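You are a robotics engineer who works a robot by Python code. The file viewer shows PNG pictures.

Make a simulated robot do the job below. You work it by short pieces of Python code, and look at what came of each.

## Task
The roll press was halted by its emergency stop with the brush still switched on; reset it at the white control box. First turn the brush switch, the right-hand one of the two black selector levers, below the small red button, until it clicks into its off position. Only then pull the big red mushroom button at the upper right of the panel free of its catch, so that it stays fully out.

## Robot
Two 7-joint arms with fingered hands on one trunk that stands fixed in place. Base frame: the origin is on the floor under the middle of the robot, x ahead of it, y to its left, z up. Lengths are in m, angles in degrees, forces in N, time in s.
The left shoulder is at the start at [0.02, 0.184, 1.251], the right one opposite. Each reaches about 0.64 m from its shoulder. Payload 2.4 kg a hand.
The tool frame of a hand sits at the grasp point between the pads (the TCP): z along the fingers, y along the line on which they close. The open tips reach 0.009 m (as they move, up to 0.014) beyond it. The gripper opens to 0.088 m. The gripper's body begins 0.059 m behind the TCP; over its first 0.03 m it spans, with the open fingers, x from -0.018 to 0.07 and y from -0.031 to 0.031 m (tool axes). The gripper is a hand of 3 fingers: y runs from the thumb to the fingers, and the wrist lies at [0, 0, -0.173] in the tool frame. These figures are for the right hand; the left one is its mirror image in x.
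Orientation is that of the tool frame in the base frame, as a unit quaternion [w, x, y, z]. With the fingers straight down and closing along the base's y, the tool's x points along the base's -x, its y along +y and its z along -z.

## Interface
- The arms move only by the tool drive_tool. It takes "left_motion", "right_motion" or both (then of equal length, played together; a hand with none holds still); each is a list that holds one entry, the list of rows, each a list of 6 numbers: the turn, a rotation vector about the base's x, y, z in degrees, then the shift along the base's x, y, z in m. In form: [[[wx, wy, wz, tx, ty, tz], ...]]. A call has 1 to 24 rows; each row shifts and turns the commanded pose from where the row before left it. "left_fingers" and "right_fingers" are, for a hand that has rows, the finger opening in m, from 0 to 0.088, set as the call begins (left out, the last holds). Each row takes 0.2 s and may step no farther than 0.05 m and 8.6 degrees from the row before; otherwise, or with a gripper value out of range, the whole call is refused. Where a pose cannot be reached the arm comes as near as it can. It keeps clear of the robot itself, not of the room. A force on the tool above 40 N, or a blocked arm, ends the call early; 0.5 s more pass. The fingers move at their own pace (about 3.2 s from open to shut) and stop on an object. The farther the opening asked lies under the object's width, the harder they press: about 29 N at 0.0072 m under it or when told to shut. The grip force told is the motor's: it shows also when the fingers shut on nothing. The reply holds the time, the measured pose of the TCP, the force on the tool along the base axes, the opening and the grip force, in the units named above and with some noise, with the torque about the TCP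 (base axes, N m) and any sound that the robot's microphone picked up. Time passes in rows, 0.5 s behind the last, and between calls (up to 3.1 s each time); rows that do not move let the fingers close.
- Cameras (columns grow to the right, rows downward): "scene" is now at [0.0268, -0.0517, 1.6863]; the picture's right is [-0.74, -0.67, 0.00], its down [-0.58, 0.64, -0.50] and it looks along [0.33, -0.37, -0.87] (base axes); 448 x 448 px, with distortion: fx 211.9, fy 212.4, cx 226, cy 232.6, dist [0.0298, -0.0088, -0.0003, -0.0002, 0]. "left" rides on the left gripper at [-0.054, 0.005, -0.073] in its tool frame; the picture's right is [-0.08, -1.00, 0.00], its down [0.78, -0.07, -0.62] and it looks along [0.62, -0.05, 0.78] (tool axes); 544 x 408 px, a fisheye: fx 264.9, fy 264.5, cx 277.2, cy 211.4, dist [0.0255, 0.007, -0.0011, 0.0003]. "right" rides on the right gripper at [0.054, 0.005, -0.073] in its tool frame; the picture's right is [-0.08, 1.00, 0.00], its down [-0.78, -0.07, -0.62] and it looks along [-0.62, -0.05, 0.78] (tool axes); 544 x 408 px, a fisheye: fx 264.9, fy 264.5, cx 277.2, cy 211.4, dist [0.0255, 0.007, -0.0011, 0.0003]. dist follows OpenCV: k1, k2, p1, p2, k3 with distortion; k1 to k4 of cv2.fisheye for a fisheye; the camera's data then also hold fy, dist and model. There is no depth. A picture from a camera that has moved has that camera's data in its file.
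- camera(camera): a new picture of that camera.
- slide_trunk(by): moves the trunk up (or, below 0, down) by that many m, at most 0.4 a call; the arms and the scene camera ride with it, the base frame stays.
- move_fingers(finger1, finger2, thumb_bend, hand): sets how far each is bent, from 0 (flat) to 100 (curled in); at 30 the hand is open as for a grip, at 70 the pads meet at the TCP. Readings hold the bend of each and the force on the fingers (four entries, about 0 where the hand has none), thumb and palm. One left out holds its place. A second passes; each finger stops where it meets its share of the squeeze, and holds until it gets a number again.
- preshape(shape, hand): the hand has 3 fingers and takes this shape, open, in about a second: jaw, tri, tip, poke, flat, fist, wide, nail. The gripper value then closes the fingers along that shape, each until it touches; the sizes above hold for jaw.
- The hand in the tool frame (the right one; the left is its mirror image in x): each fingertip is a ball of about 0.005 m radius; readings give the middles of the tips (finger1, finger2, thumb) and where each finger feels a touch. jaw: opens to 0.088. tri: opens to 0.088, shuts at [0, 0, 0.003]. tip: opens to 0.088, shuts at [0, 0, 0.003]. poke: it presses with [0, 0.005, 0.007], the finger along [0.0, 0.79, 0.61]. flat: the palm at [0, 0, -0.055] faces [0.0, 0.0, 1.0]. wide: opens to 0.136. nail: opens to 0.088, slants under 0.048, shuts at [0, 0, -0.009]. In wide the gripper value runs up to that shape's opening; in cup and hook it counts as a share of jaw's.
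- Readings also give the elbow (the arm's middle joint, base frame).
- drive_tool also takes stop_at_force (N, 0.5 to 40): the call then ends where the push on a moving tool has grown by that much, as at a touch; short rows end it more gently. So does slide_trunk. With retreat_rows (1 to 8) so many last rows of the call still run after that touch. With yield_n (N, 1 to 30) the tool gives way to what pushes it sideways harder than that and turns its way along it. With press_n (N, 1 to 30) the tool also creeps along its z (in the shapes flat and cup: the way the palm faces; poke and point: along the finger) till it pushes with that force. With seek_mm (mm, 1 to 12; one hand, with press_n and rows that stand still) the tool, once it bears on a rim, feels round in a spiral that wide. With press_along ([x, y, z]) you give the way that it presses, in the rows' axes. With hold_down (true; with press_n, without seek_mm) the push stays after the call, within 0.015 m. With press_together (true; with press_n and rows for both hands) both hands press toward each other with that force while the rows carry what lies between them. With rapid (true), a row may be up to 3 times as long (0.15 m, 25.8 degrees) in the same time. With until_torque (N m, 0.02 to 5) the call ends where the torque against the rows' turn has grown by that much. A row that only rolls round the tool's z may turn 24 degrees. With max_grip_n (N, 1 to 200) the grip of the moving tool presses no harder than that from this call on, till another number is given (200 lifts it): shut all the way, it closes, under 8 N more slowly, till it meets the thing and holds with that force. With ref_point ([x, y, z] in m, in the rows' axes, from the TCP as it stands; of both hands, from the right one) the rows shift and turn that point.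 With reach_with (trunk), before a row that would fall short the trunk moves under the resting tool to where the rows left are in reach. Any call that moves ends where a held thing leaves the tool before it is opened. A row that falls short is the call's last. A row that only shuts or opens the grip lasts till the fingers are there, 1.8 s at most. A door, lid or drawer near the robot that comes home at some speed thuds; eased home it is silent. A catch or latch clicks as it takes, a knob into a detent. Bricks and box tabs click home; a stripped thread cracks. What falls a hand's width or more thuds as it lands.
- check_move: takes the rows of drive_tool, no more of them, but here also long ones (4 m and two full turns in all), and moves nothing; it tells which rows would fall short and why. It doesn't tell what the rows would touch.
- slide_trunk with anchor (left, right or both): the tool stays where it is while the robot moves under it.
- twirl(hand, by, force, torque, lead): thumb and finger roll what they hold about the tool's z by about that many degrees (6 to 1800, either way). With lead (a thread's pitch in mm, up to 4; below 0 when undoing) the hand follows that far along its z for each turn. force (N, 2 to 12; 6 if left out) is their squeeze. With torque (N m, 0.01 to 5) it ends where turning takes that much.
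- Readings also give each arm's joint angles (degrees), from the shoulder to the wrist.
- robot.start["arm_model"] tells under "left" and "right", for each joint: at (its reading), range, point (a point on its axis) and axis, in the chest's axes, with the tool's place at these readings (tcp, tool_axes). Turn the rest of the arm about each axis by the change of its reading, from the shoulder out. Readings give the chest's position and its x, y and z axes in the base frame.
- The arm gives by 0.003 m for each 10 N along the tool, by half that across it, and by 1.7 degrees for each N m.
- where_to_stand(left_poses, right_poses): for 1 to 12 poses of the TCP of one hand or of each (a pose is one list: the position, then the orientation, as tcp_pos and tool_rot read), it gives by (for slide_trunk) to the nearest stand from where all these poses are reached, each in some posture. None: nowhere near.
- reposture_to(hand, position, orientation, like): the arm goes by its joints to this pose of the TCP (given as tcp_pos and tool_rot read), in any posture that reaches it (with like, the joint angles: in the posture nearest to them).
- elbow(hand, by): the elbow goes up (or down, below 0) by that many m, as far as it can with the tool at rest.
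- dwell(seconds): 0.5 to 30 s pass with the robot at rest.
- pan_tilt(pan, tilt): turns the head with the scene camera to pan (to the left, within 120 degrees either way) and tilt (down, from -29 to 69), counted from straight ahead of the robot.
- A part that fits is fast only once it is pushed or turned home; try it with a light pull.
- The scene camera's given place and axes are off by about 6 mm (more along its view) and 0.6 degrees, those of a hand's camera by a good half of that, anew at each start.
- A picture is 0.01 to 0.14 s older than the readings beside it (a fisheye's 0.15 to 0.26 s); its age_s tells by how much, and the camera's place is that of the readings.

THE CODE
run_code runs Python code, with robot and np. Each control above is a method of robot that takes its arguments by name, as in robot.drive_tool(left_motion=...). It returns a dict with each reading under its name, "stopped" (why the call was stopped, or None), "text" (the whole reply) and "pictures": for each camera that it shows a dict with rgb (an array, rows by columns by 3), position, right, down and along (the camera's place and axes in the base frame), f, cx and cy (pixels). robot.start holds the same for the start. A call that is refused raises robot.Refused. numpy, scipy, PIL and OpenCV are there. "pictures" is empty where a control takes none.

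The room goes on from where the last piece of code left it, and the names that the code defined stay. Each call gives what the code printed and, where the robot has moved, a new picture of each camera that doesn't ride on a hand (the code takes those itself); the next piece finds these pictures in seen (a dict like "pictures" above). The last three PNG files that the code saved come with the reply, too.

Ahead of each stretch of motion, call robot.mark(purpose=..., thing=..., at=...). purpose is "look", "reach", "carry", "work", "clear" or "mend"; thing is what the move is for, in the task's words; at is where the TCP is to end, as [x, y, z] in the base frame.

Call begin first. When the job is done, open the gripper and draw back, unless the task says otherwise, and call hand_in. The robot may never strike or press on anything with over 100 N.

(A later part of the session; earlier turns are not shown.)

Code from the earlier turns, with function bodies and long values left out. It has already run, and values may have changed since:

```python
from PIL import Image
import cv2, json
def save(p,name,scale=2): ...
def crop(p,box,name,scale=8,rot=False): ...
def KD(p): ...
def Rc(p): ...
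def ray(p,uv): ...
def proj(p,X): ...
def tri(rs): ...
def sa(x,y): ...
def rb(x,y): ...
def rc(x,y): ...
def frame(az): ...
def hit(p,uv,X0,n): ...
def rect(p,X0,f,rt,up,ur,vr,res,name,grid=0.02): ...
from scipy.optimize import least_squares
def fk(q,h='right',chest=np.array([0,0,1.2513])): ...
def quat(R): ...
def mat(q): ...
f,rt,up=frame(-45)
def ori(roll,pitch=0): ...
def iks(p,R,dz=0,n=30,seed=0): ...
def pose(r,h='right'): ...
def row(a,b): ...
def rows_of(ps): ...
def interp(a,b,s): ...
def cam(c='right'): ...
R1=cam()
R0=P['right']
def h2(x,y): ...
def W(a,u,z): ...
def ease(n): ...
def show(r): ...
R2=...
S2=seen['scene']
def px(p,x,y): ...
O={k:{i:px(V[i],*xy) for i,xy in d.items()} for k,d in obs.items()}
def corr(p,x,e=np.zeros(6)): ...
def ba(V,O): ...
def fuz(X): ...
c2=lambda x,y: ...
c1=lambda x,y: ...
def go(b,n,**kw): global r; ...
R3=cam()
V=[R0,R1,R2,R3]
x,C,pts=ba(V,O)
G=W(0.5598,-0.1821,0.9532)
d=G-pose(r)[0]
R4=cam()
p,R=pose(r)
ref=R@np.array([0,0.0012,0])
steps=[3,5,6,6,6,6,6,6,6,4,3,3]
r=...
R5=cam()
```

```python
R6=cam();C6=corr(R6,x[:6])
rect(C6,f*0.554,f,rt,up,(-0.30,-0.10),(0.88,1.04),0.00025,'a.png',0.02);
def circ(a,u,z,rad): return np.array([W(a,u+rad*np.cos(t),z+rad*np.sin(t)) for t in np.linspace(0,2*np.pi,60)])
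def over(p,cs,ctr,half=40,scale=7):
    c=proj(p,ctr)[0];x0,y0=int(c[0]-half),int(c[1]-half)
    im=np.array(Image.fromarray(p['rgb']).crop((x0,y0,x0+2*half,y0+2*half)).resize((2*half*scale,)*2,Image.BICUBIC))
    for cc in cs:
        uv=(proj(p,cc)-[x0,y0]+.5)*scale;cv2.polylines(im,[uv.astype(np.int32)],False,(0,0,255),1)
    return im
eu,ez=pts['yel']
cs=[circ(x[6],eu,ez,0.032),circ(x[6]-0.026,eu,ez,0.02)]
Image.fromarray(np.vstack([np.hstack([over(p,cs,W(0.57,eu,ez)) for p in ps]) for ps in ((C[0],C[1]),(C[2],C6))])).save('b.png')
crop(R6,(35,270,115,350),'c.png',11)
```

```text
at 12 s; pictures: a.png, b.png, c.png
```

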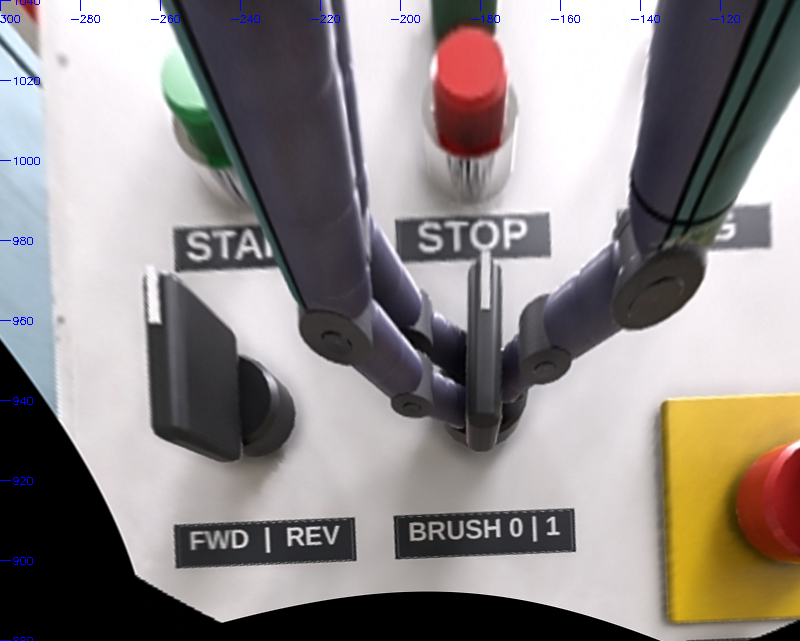

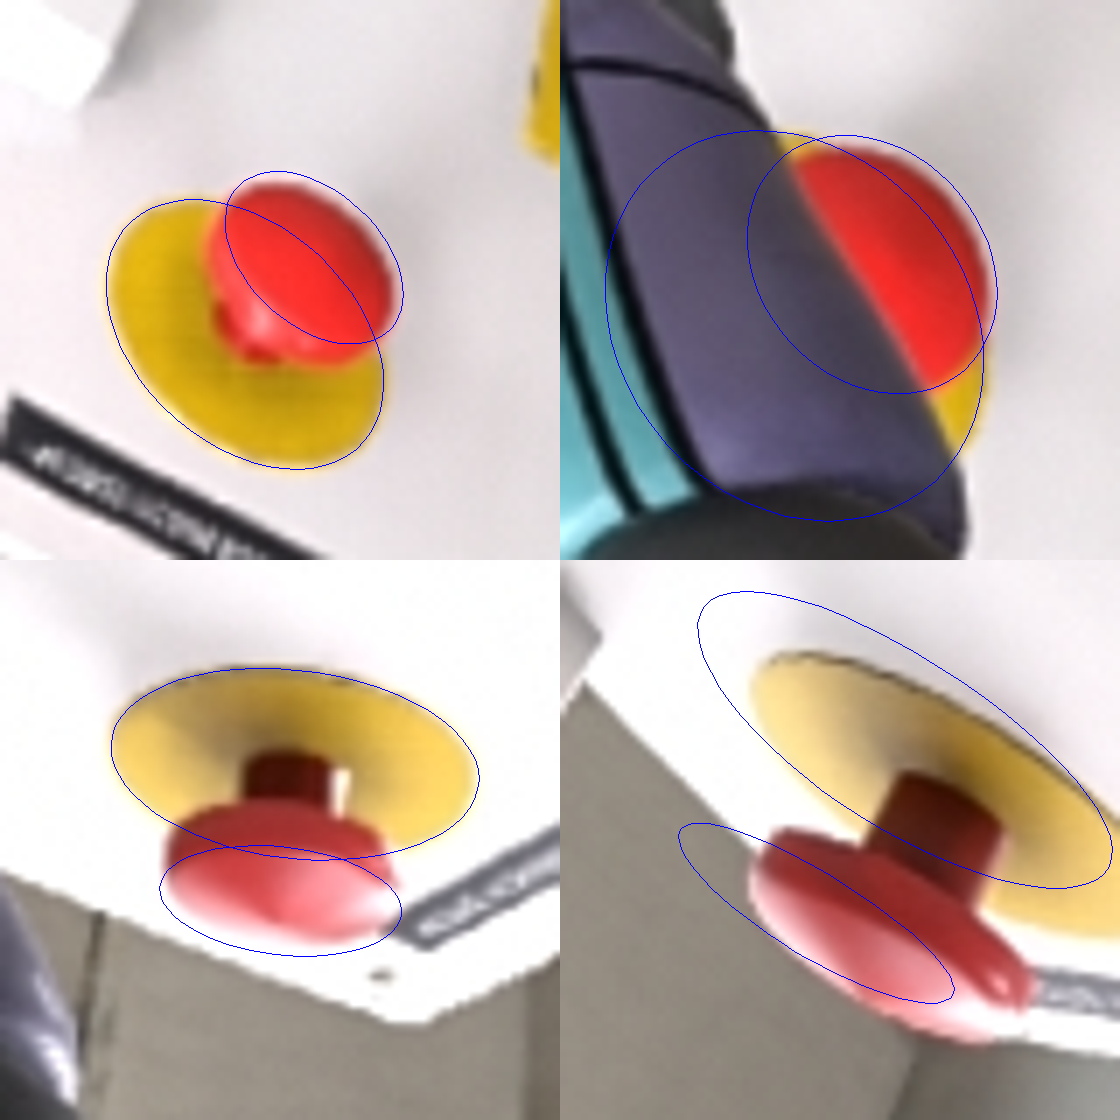

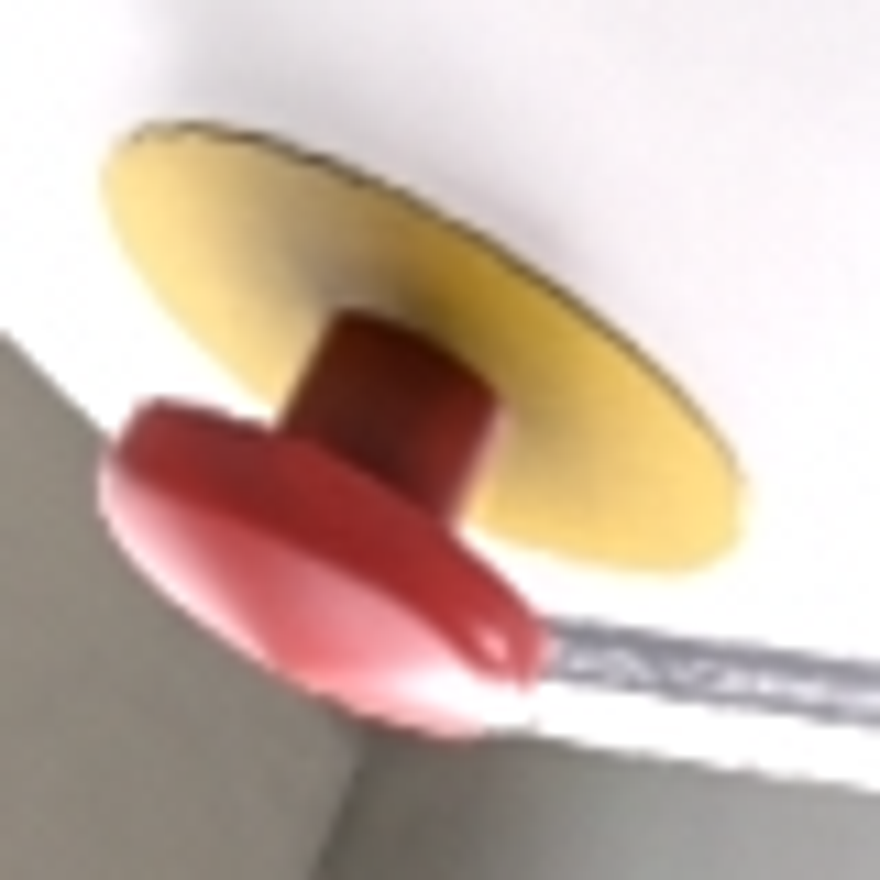

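```python
from scipy.interpolate import PchipInterpolator
p,R=pose(r);s0=fuz(p)
out=[s0,s0,s0,s0+[-0.005,0,0],s0+[-0.015,0,0],s0+[-0.027,0.001,0.001],s0+[-0.035,0.003,0.003]]
rr1=rows_of([(W(*q),R) for q in out])
a=out[-1];b=np.array([0.527,0.0205,1.0595])
ps=[a+(b-a)*s+np.array([-0.012,0,0.012])*np.sin(np.pi*s) for s in ease(10)]
rr2=rows_of([(W(*q),R) for q in ps])
t=robot.check_move(right_motion=[rr1+rr2+[[0,0,0]+list(map(float,f*0.043)),[0,0,0]+list(map(float,-f*0.085))]])['text'];print(t)
if 'short' not in t:
    robot.mark(purpose='clear',thing='brush switch',at=[float(v) for v in W(*a)])
    r=robot.drive_tool(right_motion=[rr1],right_fingers=0.062);show(r)
    R7=cam();save(R7,'right.png')
    rect(corr(R7,x[:6]),f*0.554,f,rt,up,(-0.30,-0.10),(0.88,1.04),0.00025,'a.png',0.02);
```

```text
every row is in reach
right fingertips at the last pose, as now bent (base frame): [[0.335, -0.353, 1.053], [0.335, -0.353, 1.069], [0.324, -0.363, 1.061]]
stopped None fuz 0.5249560743528929 -0.1773423807215861 0.9551 rot vs180 [0.0182 0.2557 0.178 ]
clock: 15.2
right_tcp_pos: [0.4966, -0.2458, 0.9551]
right_tool_rot: [0.655, 0.269, 0.652, -0.27]
right_force: [0.1, -0.3, 0.2]
right_torque: [0.0, 0.01, -0.04]
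right_width: 0.0608
right_gripper_force: 0.0
right_shape: jaw
right_bend: [42.0, 42.0, 43.0]
right_finger forces: [0.1, 0.0, 0.0, 0.0, 0.1, 0.0]
right_fingertips: [[0.0085, 0.0364, 0.0043], [-0.0081, 0.0353, 0.0029], [0.0005, -0.037, 0.0039]]
right_joint angles: [101.6, -12.4, -2.0, 75.5, 60.7, 73.0, -110.0]
right_elbow: [0.254, -0.1331, 1.1424]
right joints allow a turn about the tool's z of: [360.0, -60.0]
chest position: [0.001, -0.0001, 1.1199]
at 15 s; pictures: scene, right.png, a.png
```

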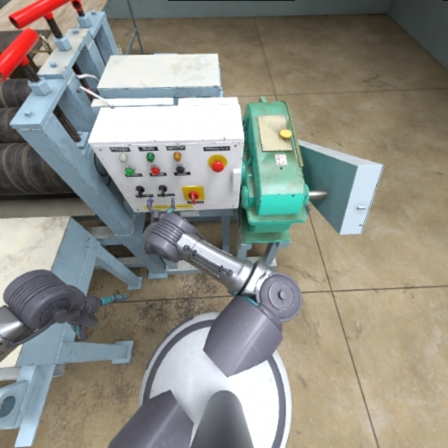

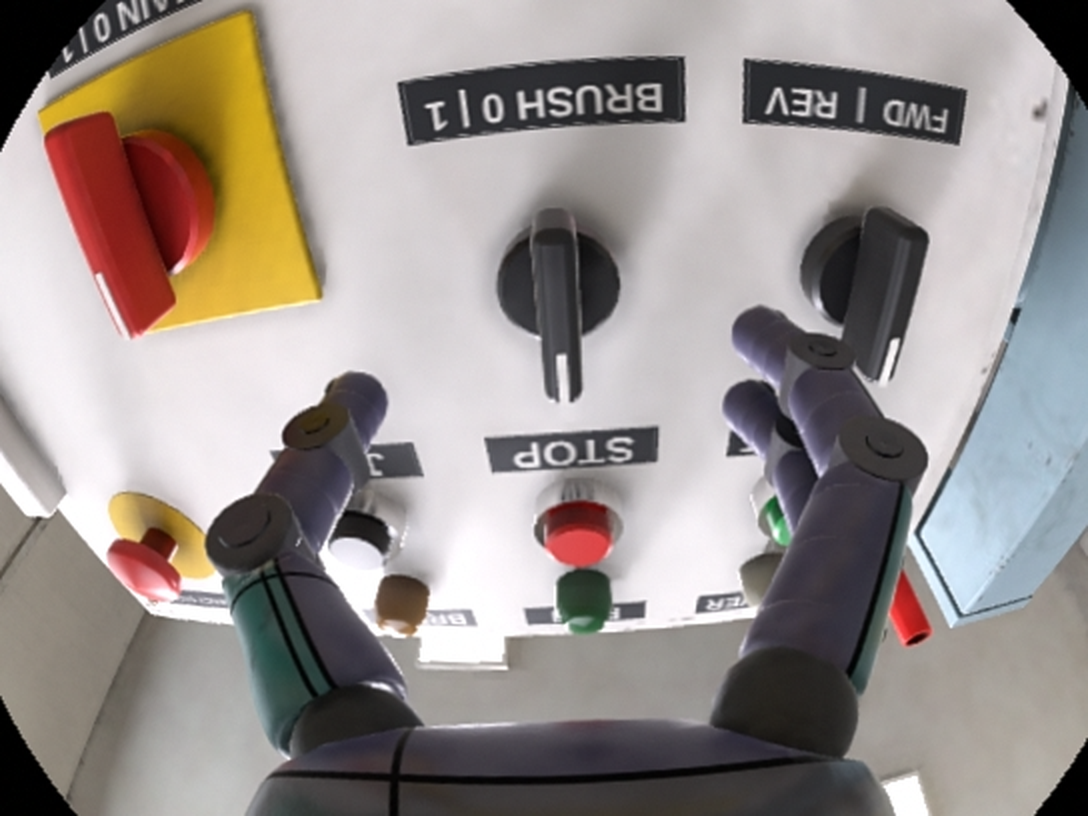

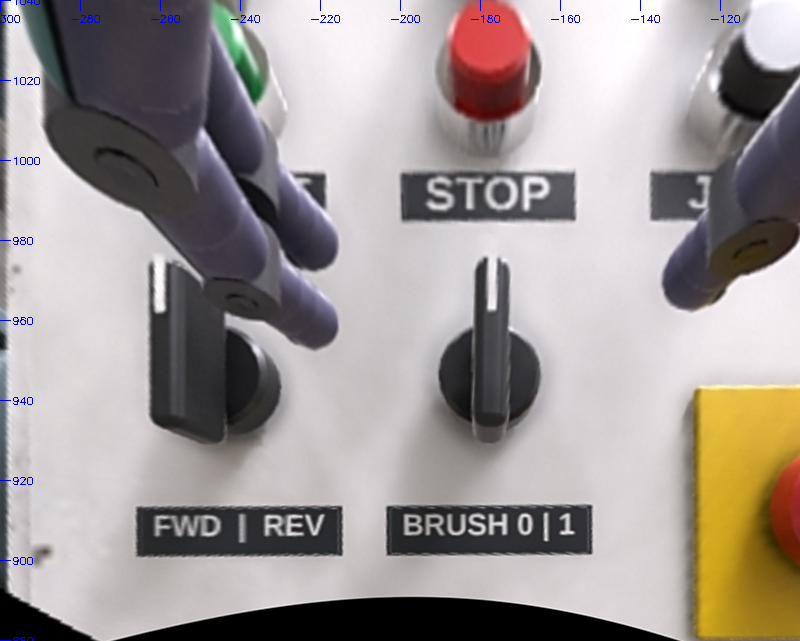

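```python
robot.mark(purpose='reach',thing='big red mushroom button',at=[float(v) for v in W(*b)])
r=robot.drive_tool(right_motion=[rr2]);show(r)
R8=cam();save(R8,'right.png');C8=corr(R8,x[:6])
rect(C8,f*0.5855,f,rt,up,(-0.14,0.12),(0.92,1.14),0.00025,'a.png',0.02);
Image.fromarray(over(C8,[circ(x[6],eu,ez,0.032),circ(x[6]-0.018,eu,ez,0.02),circ(x[6]-0.024,eu,ez,0.02)],W(0.57,eu,ez),80,6)).save('b.png')
```

```text
stopped None fuz 0.5276430801214017 0.01937472580451142 1.0616 rot vs180 [0.0182 0.2555 0.0282]
clock: 17.6
right_tcp_pos: [0.3594, -0.3868, 1.0616]
right_tool_rot: [0.655, 0.27, 0.652, -0.271]
right_force: [0.5, 0.3, 0.4]
right_torque: [0.05, 0.01, 0.0]
right_width: 0.0608
right_gripper_force: 0.1
right_shape: jaw
right_bend: [42.0, 42.0, 43.0]
right_finger forces: [0.0, 0.1, 0.0, 0.0, 0.0, 0.0]
right_fingertips: [[0.0085, 0.0364, 0.0043], [-0.0081, 0.0353, 0.0029], [0.0005, -0.037, 0.0039]]
right_joint angles: [134.7, 0.8, -21.8, 131.3, 28.4, 78.5, -79.6]
right_elbow: [0.2056, -0.197, 1.2734]
right joints allow a turn about the tool's z of: [330.0, -120.0]
chest position: [0.0009, -0.0002, 1.1196]
at 18 s; pictures: scene, right.png, a.png, b.png
```

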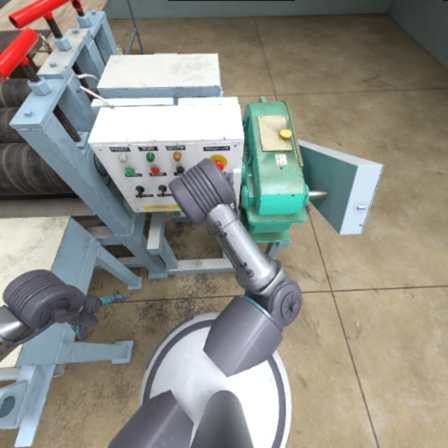

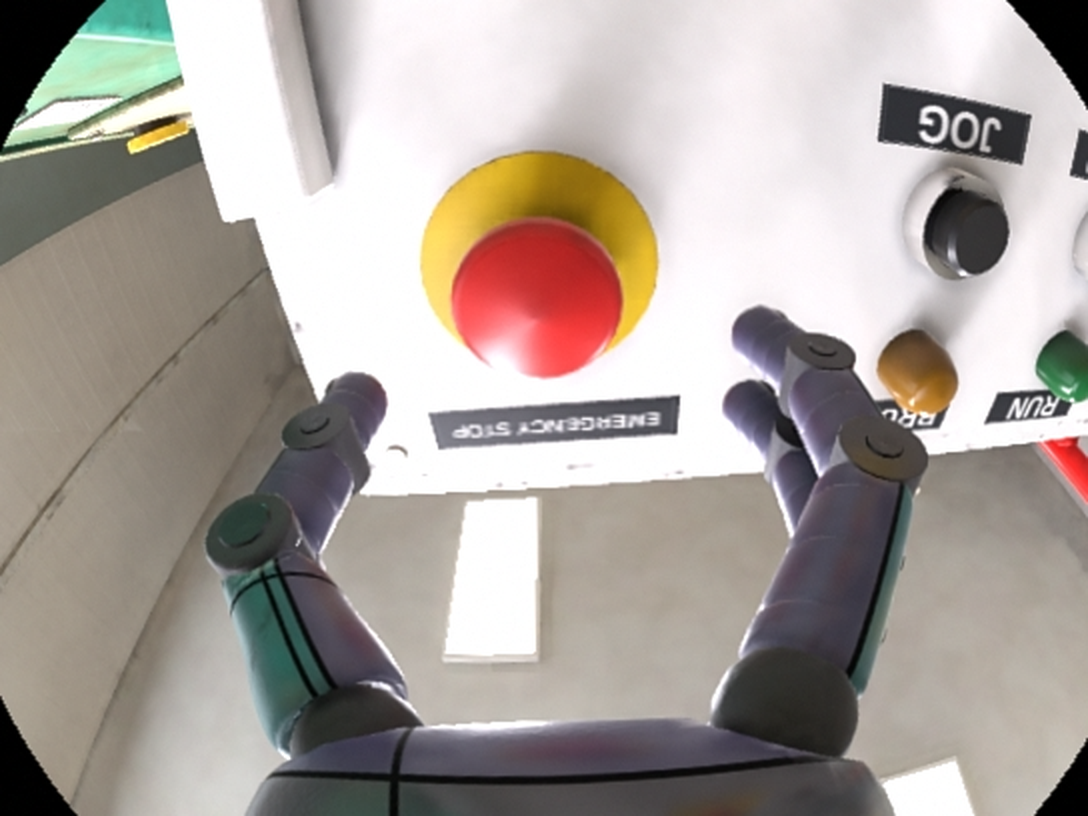

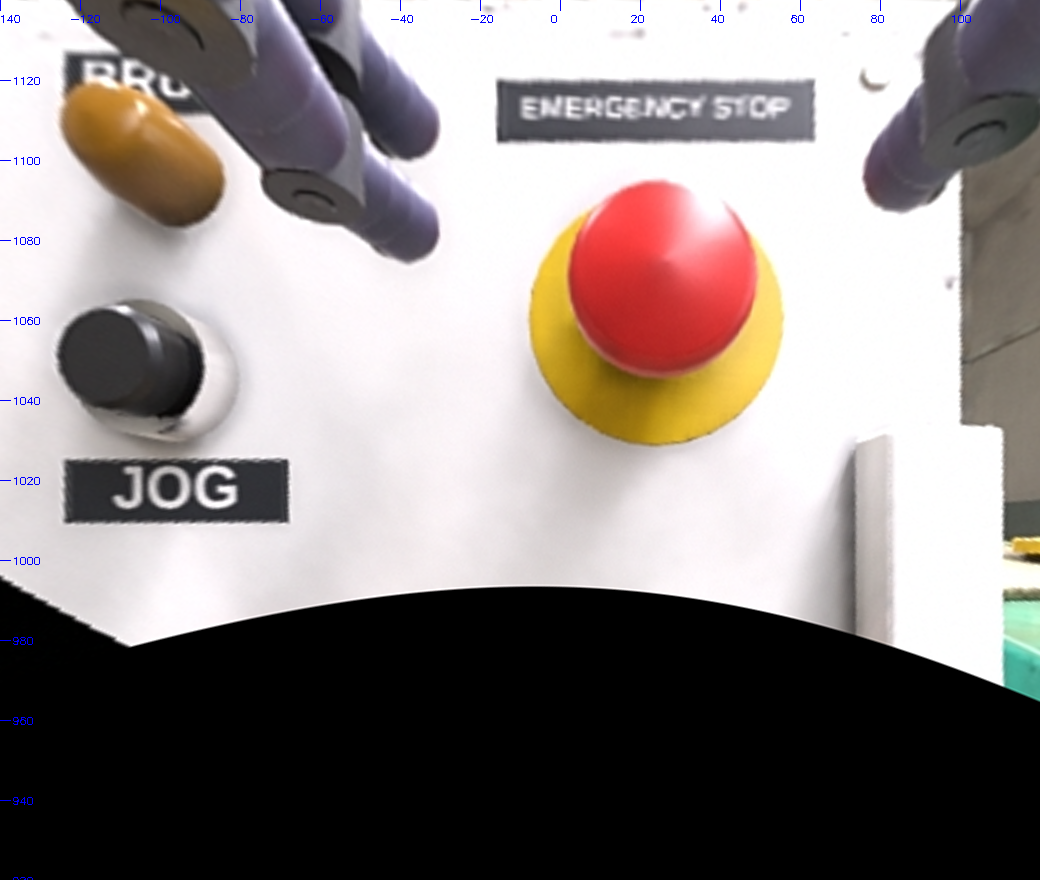

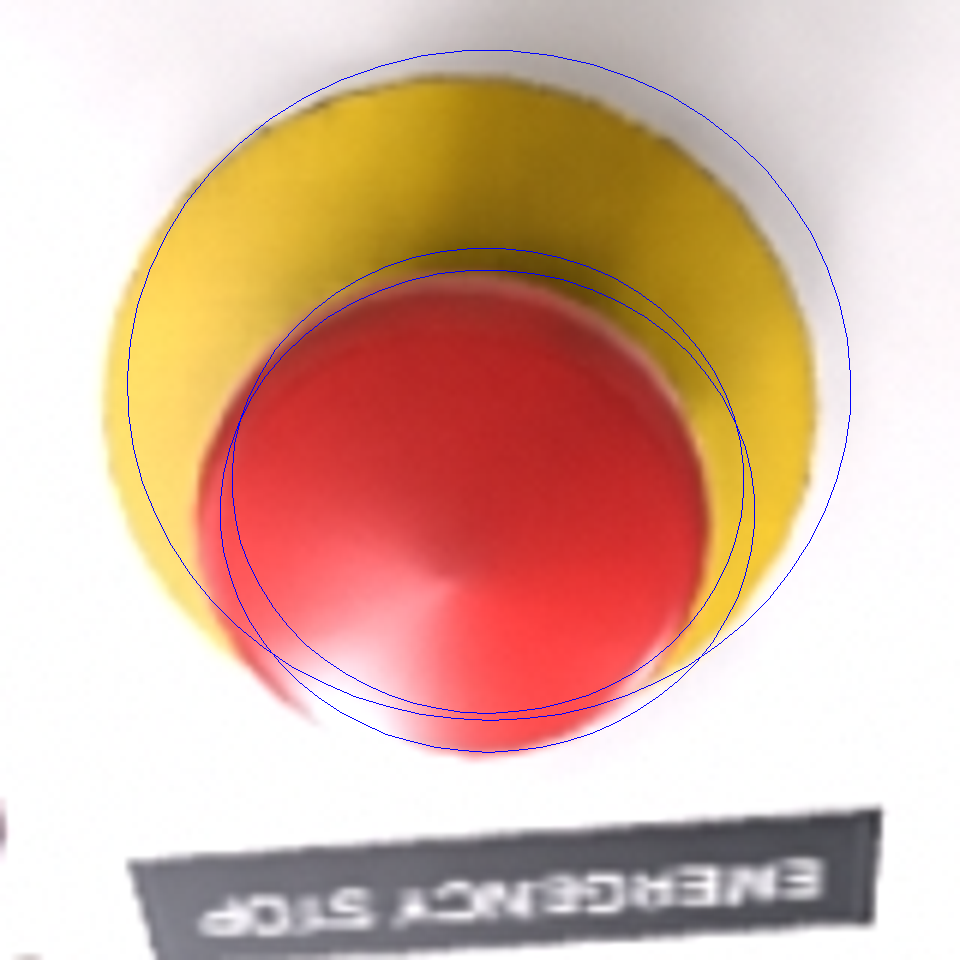

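```python
robot.mark(purpose='reach',thing='big red mushroom button',at=[float(v) for v in W(0.5695,0.0205,1.0597)])
def lin(d,ss): return [[0,0,0]+[float(v) for v in np.array(d)*s] for s in np.diff(ss)]
r=robot.drive_tool(right_motion=[lin(W(0.042,0.0005,-0.0005),[0,0.15,0.42,0.7,0.88,0.97,1])]);show(r)
R9=cam();save(R9,'right.png');C9=corr(R9,x[:6])
Image.fromarray(over(C9,[circ(x[6],eu,ez,0.032),circ(x[6]-0.018,eu,ez,0.02),circ(x[6]-0.024,eu,ez,0.02)],W(0.57,eu,ez),110,4)).save('b.png')
```

```text
stopped None fuz 0.5674531919022044 0.019586857838867437 1.0581 rot vs180 [-0.0128  0.1808 -0.0028]
clock: 19.0
right_tcp_pos: [0.3874, -0.4151, 1.0581]
right_tool_rot: [0.654, 0.27, 0.652, -0.271]
right_force: [1.0, -0.2, -0.3]
right_torque: [0.02, 0.01, -0.01]
right_width: 0.0608
right_gripper_force: 0.1
right_shape: jaw
right_bend: [42.0, 42.0, 43.0]
right_finger forces: [0.0, 0.1, 0.0, 0.0, 0.0, 0.0]
right_fingertips: [[0.0085, 0.0364, 0.0043], [-0.0081, 0.0353, 0.0029], [0.0005, -0.037, 0.0039]]
right_joint angles: [131.9, 5.2, -24.4, 120.2, 25.1, 72.2, -82.2]
right_elbow: [0.215, -0.2182, 1.2638]
right joints allow a turn about the tool's z of: [330.0, -130.0]
chest position: [0.001, -0.0002, 1.1196]
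at 19 s; pictures: scene, right.png, b.png
```

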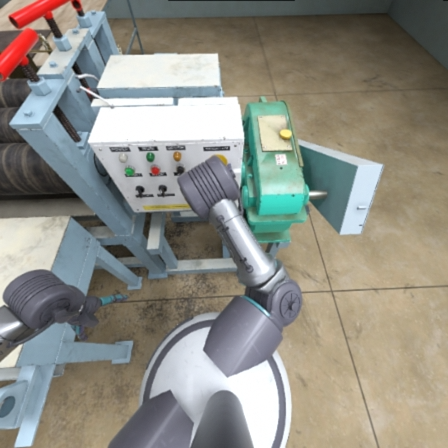

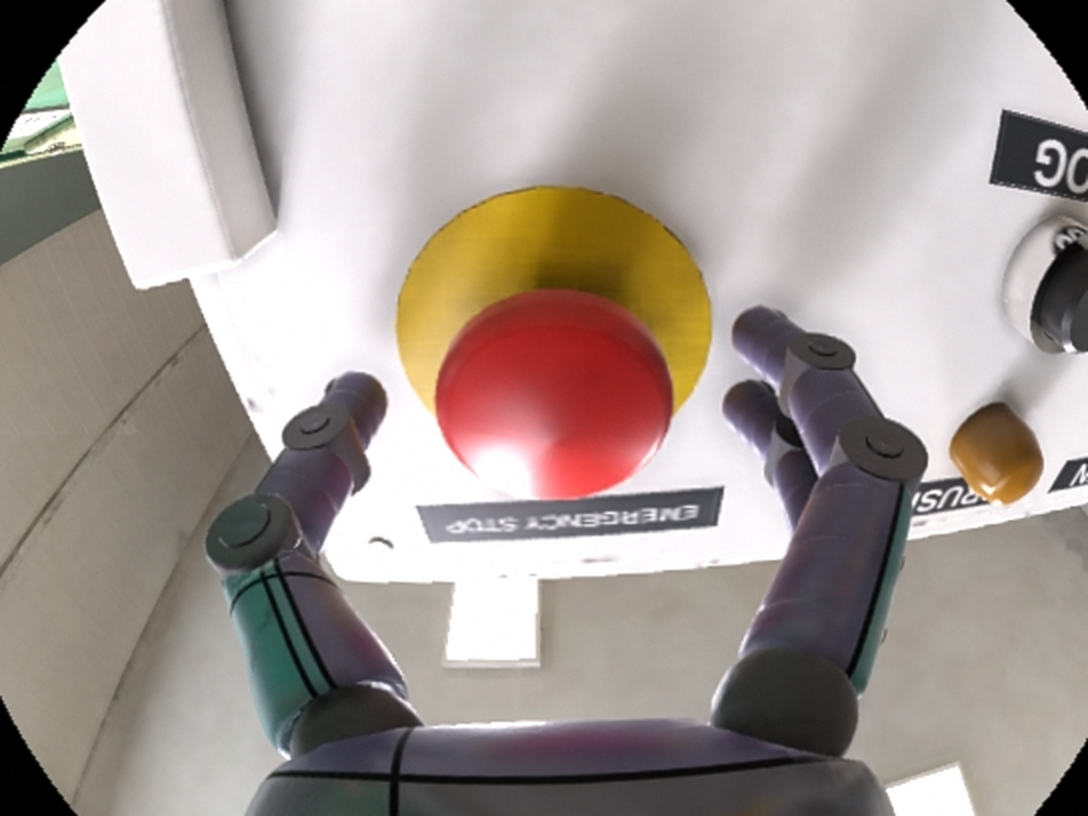

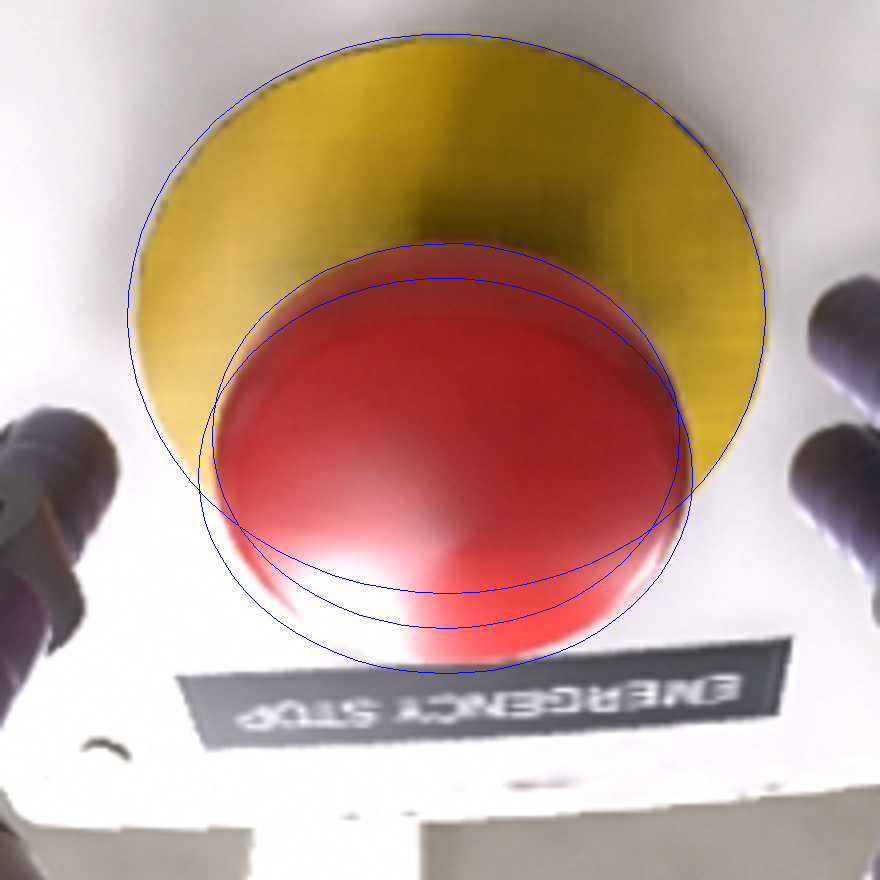

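```python
robot.mark(purpose='reach',thing='big red mushroom button',at=[float(v) for v in W(0.570,0.020,1.060)])
r=robot.drive_tool(right_motion=[lin(W(0.002,0,0.001),[0,1,1,1,1,1,1])],right_fingers=0.0,max_grip_n=28);show(r)
R10=cam();save(R10,'right.png')
```

```text
stopped None fuz 0.5694330908895268 0.01916259377015548 1.0612 rot vs180 [ 0.062   0.1497 -0.0776]
clock: 20.7
right_tcp_pos: [0.3891, -0.4162, 1.0612]
right_tool_rot: [0.654, 0.271, 0.652, -0.271]
right_force: [0.3, -0.1, 0.0]
right_mean force: [-0.14, 0.05, -0.07]
right_torque: [-0.02, 0.01, 0.0]
right_width: 0.0289
right_gripper_force: 9.9
right_shape: jaw
right_bend: [58.0, 58.0, 55.0]
right_finger forces: [0.8, 0.8, 0.0, 0.0, 1.6, 0.1]
right_fingertips: [[0.008, 0.0175, 0.0039], [-0.008, 0.0184, 0.0039], [0.0004, -0.0226, 0.0027]]
right_touch: [[0.0073, 0.0193, -0.0028], [-0.0057, 0.0187, -0.0029], [0.0011, -0.0201, -0.0025]]
right_joint angles: [132.0, 5.4, -24.7, 119.8, 24.8, 71.7, -82.3]
right_elbow: [0.2113, -0.2197, 1.2659]
right joints allow a turn about the tool's z of: [330.0, -130.0]
chest position: [0.0011, -0.0002, 1.1196]
at 21 s; pictures: scene, right.png
```

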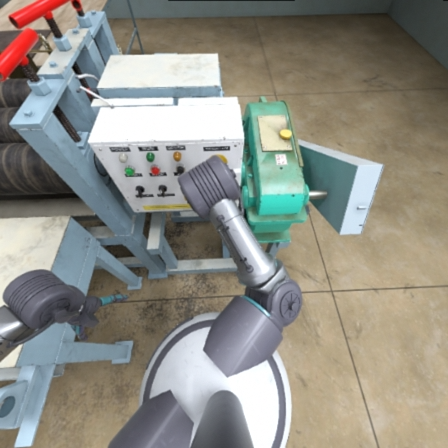

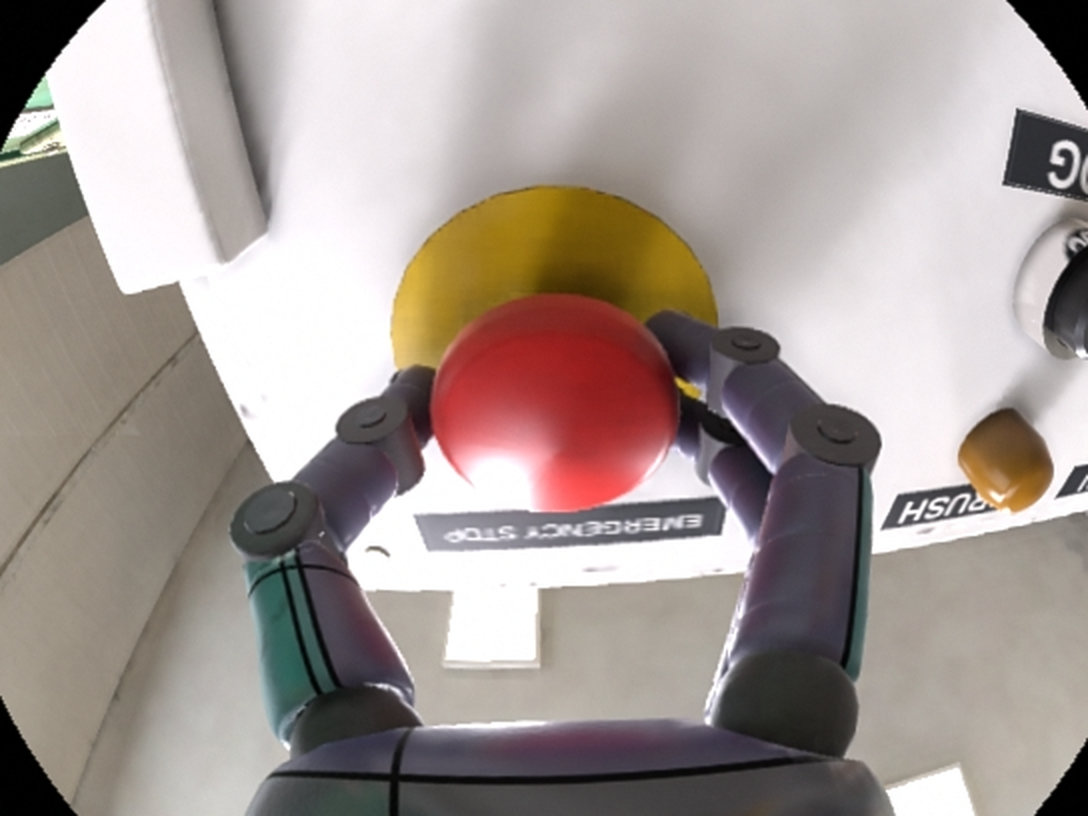

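```python
robot.mark(purpose='work',thing='big red mushroom button',at=[float(v) for v in W(0.552,0.020,1.060)])
r=robot.drive_tool(right_motion=[lin(W(-0.018,0,0),np.linspace(0,1,13))],stop_at_force=27);show(r)
R11=cam();save(R11,'right.png')
```

```text
stopped stopped in row 12 (right hand): the force on the tool changed by as much as was asked; the commanded pose now lies on the row's line, as far along as the tool got fuz 0.5672410598678485 0.021920310216783055 1.0622 rot vs180 [-0.0877  0.2118 -0.0776]
clock: 23.6
right_tcp_pos: [0.3856, -0.4166, 1.0622]
right_tool_rot: [0.654, 0.27, 0.652, -0.272]
right_force: [5.3, -10.0, -1.9]
right_torque: [-0.04, 0.04, 0.1]
right_width: 0.0232
right_gripper_force: 28.8
right_shape: jaw
right_bend: [65.0, 67.0, 57.0]
right_finger forces: [15.4, 13.2, 0.0, 0.0, 29.3, 0.0]
right_fingertips: [[0.0083, 0.0121, 0.0003], [-0.0079, 0.0102, 0.0009], [0.0005, -0.0164, 0.0011]]
right_touch: [[0.0078, 0.0129, -0.0023], [-0.0058, 0.0202, -0.0079], [0.0005, -0.0179, -0.0072]]
right_joint angles: [132.5, 4.8, -25.0, 121.2, 24.7, 72.3, -81.8]
right_elbow: [0.2147, -0.2138, 1.2615]
right joints allow a turn about the tool's z of: [330.0, -120.0]
chest position: [0.0001, -0.0005, 1.1198]
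heard: click
stopped in row 12 (right hand): the force on the tool changed by as much as was asked; the commanded pose now lies on the row's line, as far along as the tool got
at 24 s; pictures: scene, right.png
```

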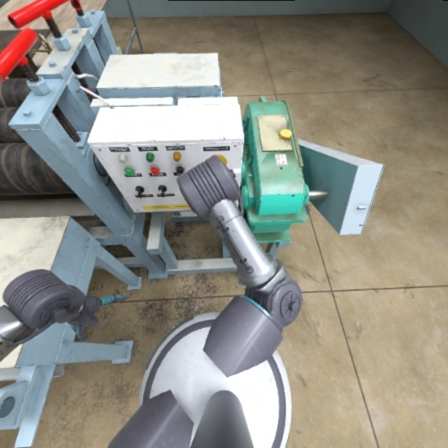

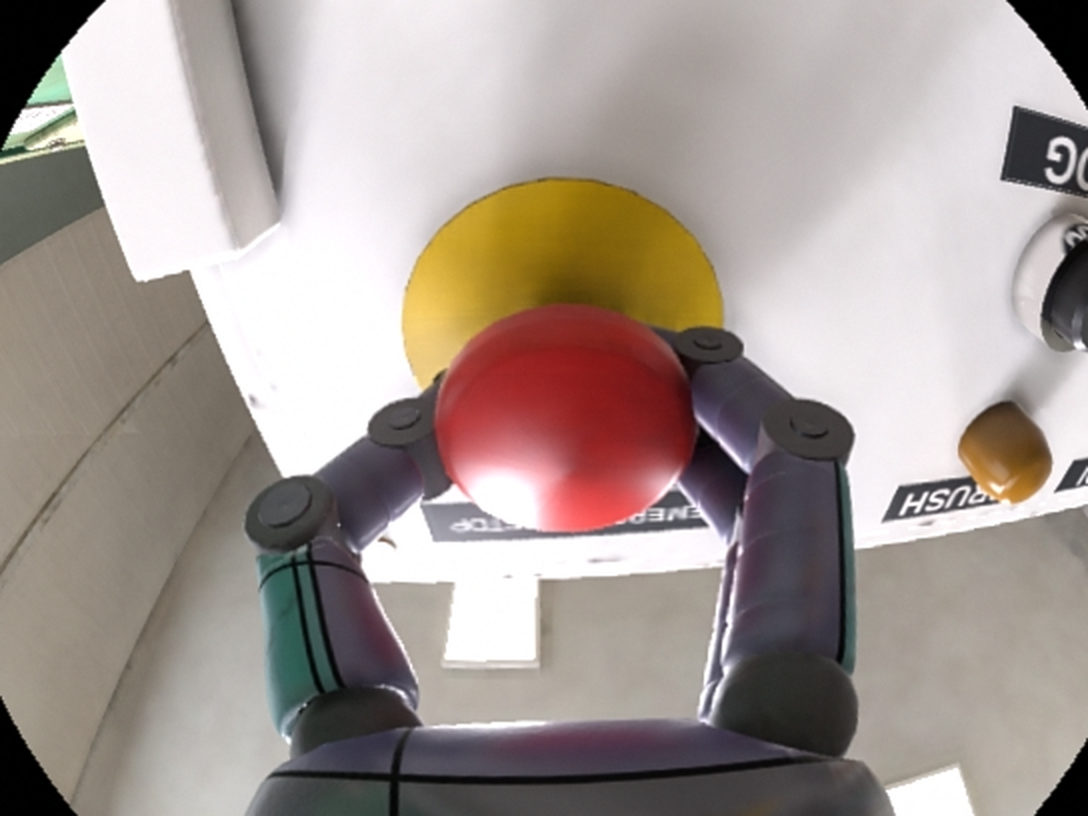

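```python
def headfit(p):
    c=corr(p,x[:6]);im=p['rgb'].astype(float)
    hsv=cv2.cvtColor(p['rgb'],cv2.COLOR_RGB2HSV)
    yel=((hsv[...,0]>15)&(hsv[...,0]<32)&(hsv[...,1]>110)).astype(np.uint8)
    red=(((hsv[...,0]<8)|(hsv[...,0]>170))&(hsv[...,1]>90)).astype(np.uint8)
    u0=int(proj(c,W(0.5855,eu,ez))[0][0])
    ye=[(u,np.argmax(yel[:,u])-.5) for u in range(u0-40,u0+41,4)]
    re=[(u,np.argmax(red[:,u])-.5) for u in range(u0-28,u0+29,4)]
    def fit(e,a,rad):
        Q=np.array([fuz(hit(c,q,f*a,f))[1:] for q in e]);return least_squares(lambda m:np.linalg.norm(Q-m,axis=1)-rad,[eu,ez]).x
    m=fit(ye,0.5855,0.0317)
    s=least_squares(lambda a:fit(re,a[0],0.0197)[1]-m[1],[0.565],diff_step=1e-3)
    return m,0.5855-s.x[0]
for p in (R8,R9,R10,R11): print(headfit(p))
```

```text
(array([0.0239, 1.0606]), np.float64(0.018577080858444006))
(array([0.0204, 1.0588]), np.float64(0.017945108915712105))
(array([0.02  , 1.0598]), np.float64(0.018900506770303527))
(array([0.0214, 1.0585]), np.float64(0.026903539447845626))
at 24 s; pictures: none, as the robot has not moved
```

```python
off=[[0,0,0]]*7+[[-0.008,0,0],[-0.022,0,0],[-0.040,-0.002,0],[-0.060,-0.014,-0.003],[-0.078,-0.034,-0.008],[-0.090,-0.052,-0.013],[-0.095,-0.06,-0.015]]
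rr=[[0,0,0]+[float(v) for v in W(*d)] for d in np.diff(np.array(off),axis=0)]
t=robot.check_move(right_motion=[rr])['text'];print(t)
if 'short' not in t:
    robot.mark(purpose='clear',thing='big red mushroom button',at=[float(v) for v in pose(r)[0]+W(*off[-1])])
    r=robot.drive_tool(right_motion=[rr],right_fingers=0.068);show(r)
    R12=cam();save(R12,'right.png');C12=corr(R12,x[:6])
    rect(C12,f*0.5855,f,rt,up,(-0.34,0.10),(0.80,1.14),0.0004,'a.png',0.02)
    Image.fromarray(over(C12,[circ(x[6],eu,ez,0.0317),circ(x[6]-0.027,eu,ez,0.0197),circ(x[6]-0.032,eu,ez,0.0197)],W(0.57,eu,ez),70,6)).save('b.png')
```

```text
every row is in reach
right fingertips at the last pose, as now bent (base frame): [[0.368, -0.295, 1.039], [0.367, -0.296, 1.055], [0.348, -0.315, 1.047]]
stopped None fuz 0.4690946386391556 -0.03945655839020929 1.0454 rot vs180 [-0.1497  0.062  -0.0776]
clock: 29.4
right_tcp_pos: [0.3596, -0.3038, 1.0454]
right_tool_rot: [0.653, 0.27, 0.653, -0.272]
right_force: [-0.9, -0.3, 0.2]
right_torque: [0.03, 0.0, 0.03]
right_width: 0.0672
right_gripper_force: 0.1
right_shape: jaw
right_bend: [39.0, 39.0, 39.0]
right_finger forces: [0.0, 0.1, 0.1, 0.1, 0.0, 0.0]
right_fingertips: [[0.0079, 0.0394, 0.0028], [-0.0082, 0.0386, 0.0025], [-0.0004, -0.0398, 0.0024]]
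right_joint angles: [133.3, -9.4, -3.9, 133.6, 48.8, 83.3, -83.8]
right_elbow: [0.2109, -0.1465, 1.2653]
right joints allow a turn about the tool's z of: [300.0, -90.0]
chest position: [0.0007, -0.0004, 1.1196]
at 29 s; pictures: scene, right.png, a.png, b.png
```

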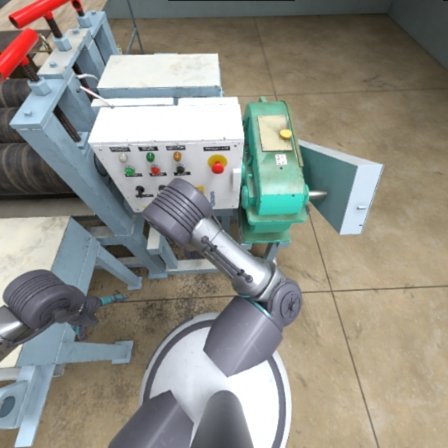

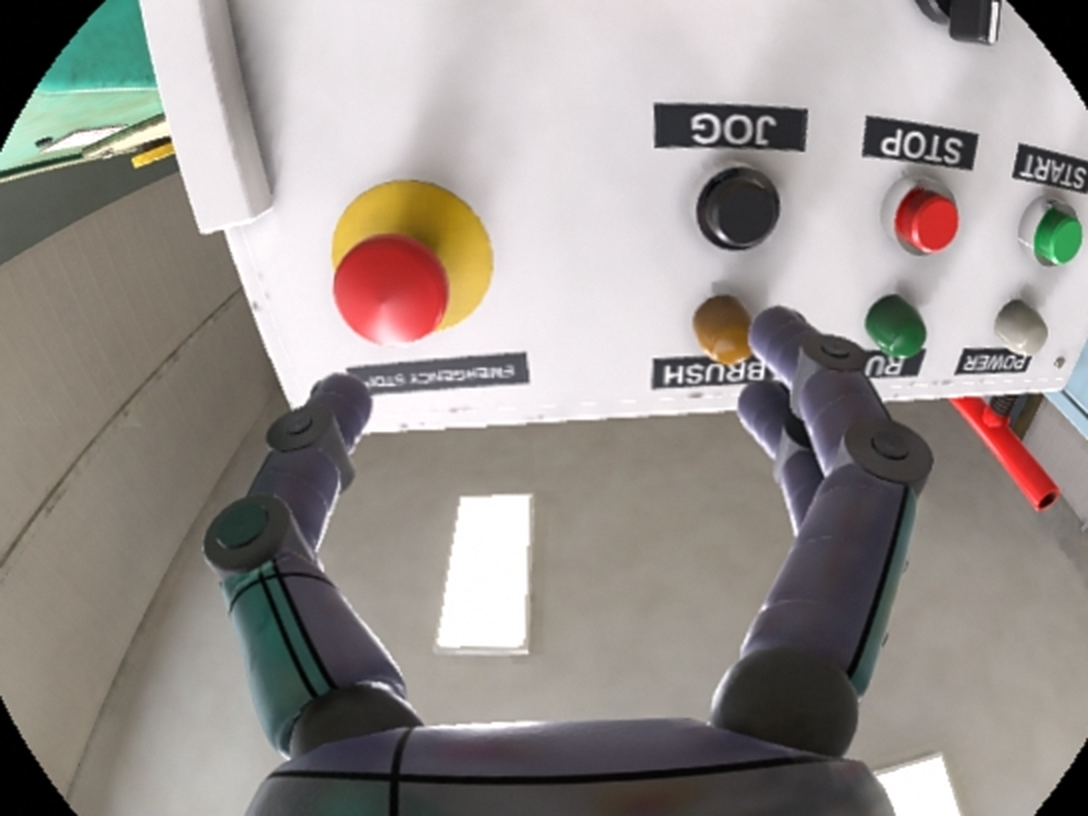

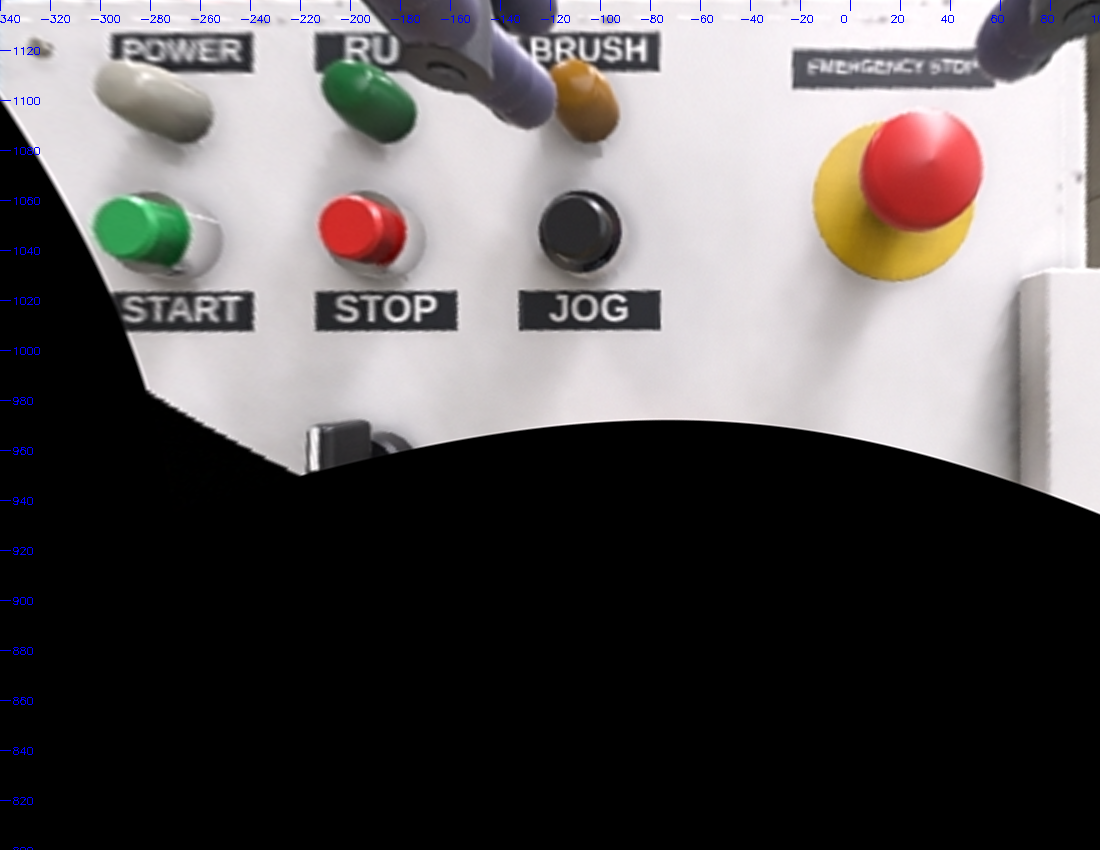

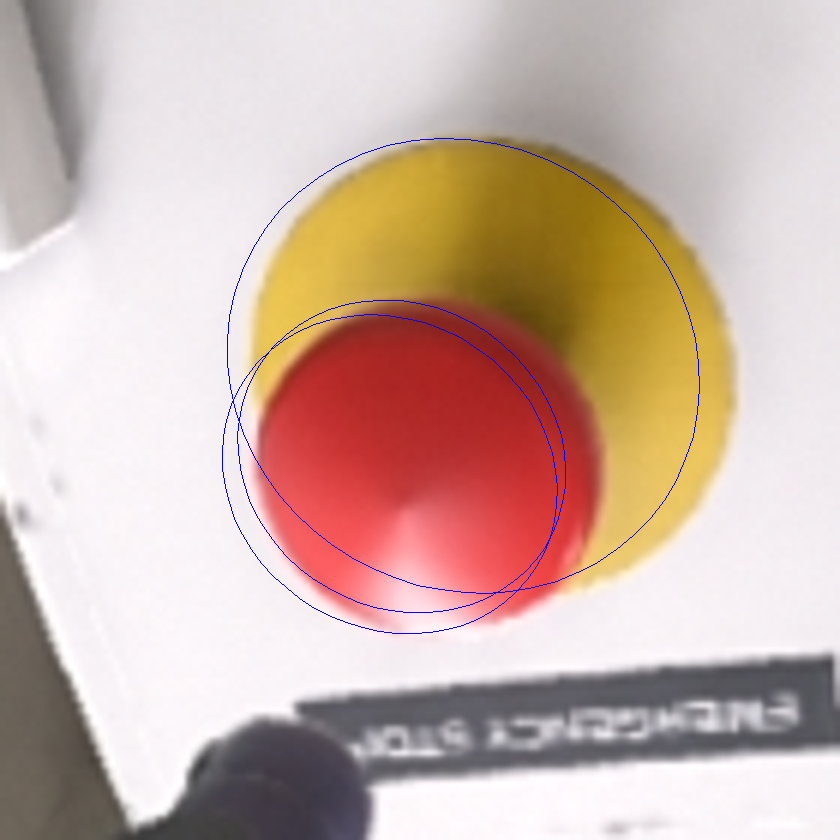

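```python
c=C12;hsv=cv2.cvtColor(R12['rgb'],cv2.COLOR_RGB2HSV)
yel=(hsv[...,0]>15)&(hsv[...,0]<32)&(hsv[...,1]>110);red=((hsv[...,0]<8)|(hsv[...,0]>170))&(hsv[...,1]>90)
ye=[(u,np.argmax(yel[:,u])-.5) for u in range(172,240,3)];re=[(u,np.argmax(red[:,u])-.5) for u in range(188,222,2)]
def fit(e,a,rad):
    Q=np.array([fuz(hit(c,q,f*a,f))[1:] for q in e]);return least_squares(lambda m:np.linalg.norm(Q-m,axis=1)-rad,[eu,ez]).x
m=fit(ye,0.5855,0.0317);s=least_squares(lambda a:fit(re,a[0],0.0197)-m,[0.565],diff_step=1e-3);print(m,0.5855-s.x[0])
Image.fromarray(np.hstack([cv2.resize(p['rgb'][140:190,195:245],None,fx=10,fy=10,interpolation=cv2.INTER_CUBIC) for p in (S2,seen['scene'])])).save('a.png')
```

```text
[0.0171 1.0597] 0.026967877670862395
at 29 s; pictures: a.png
```

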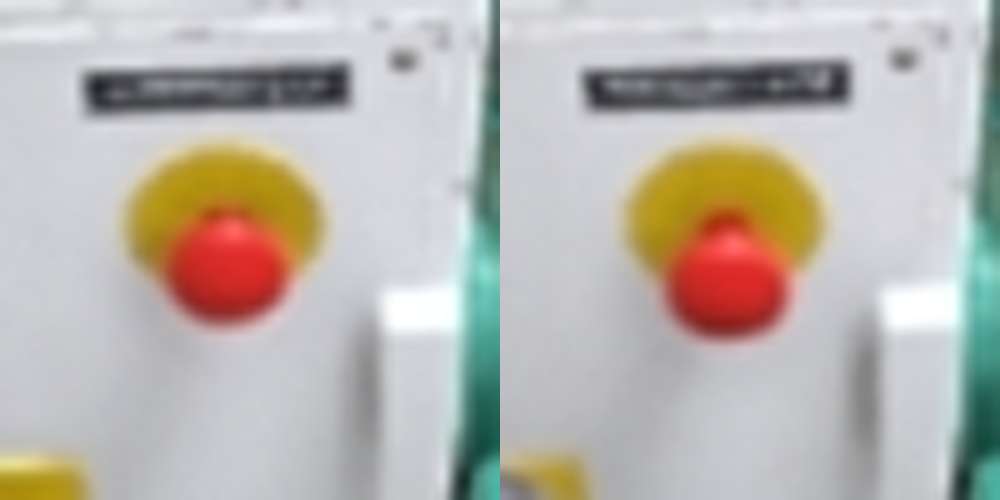

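Request:
hand_in()

```text
Handed in.
```

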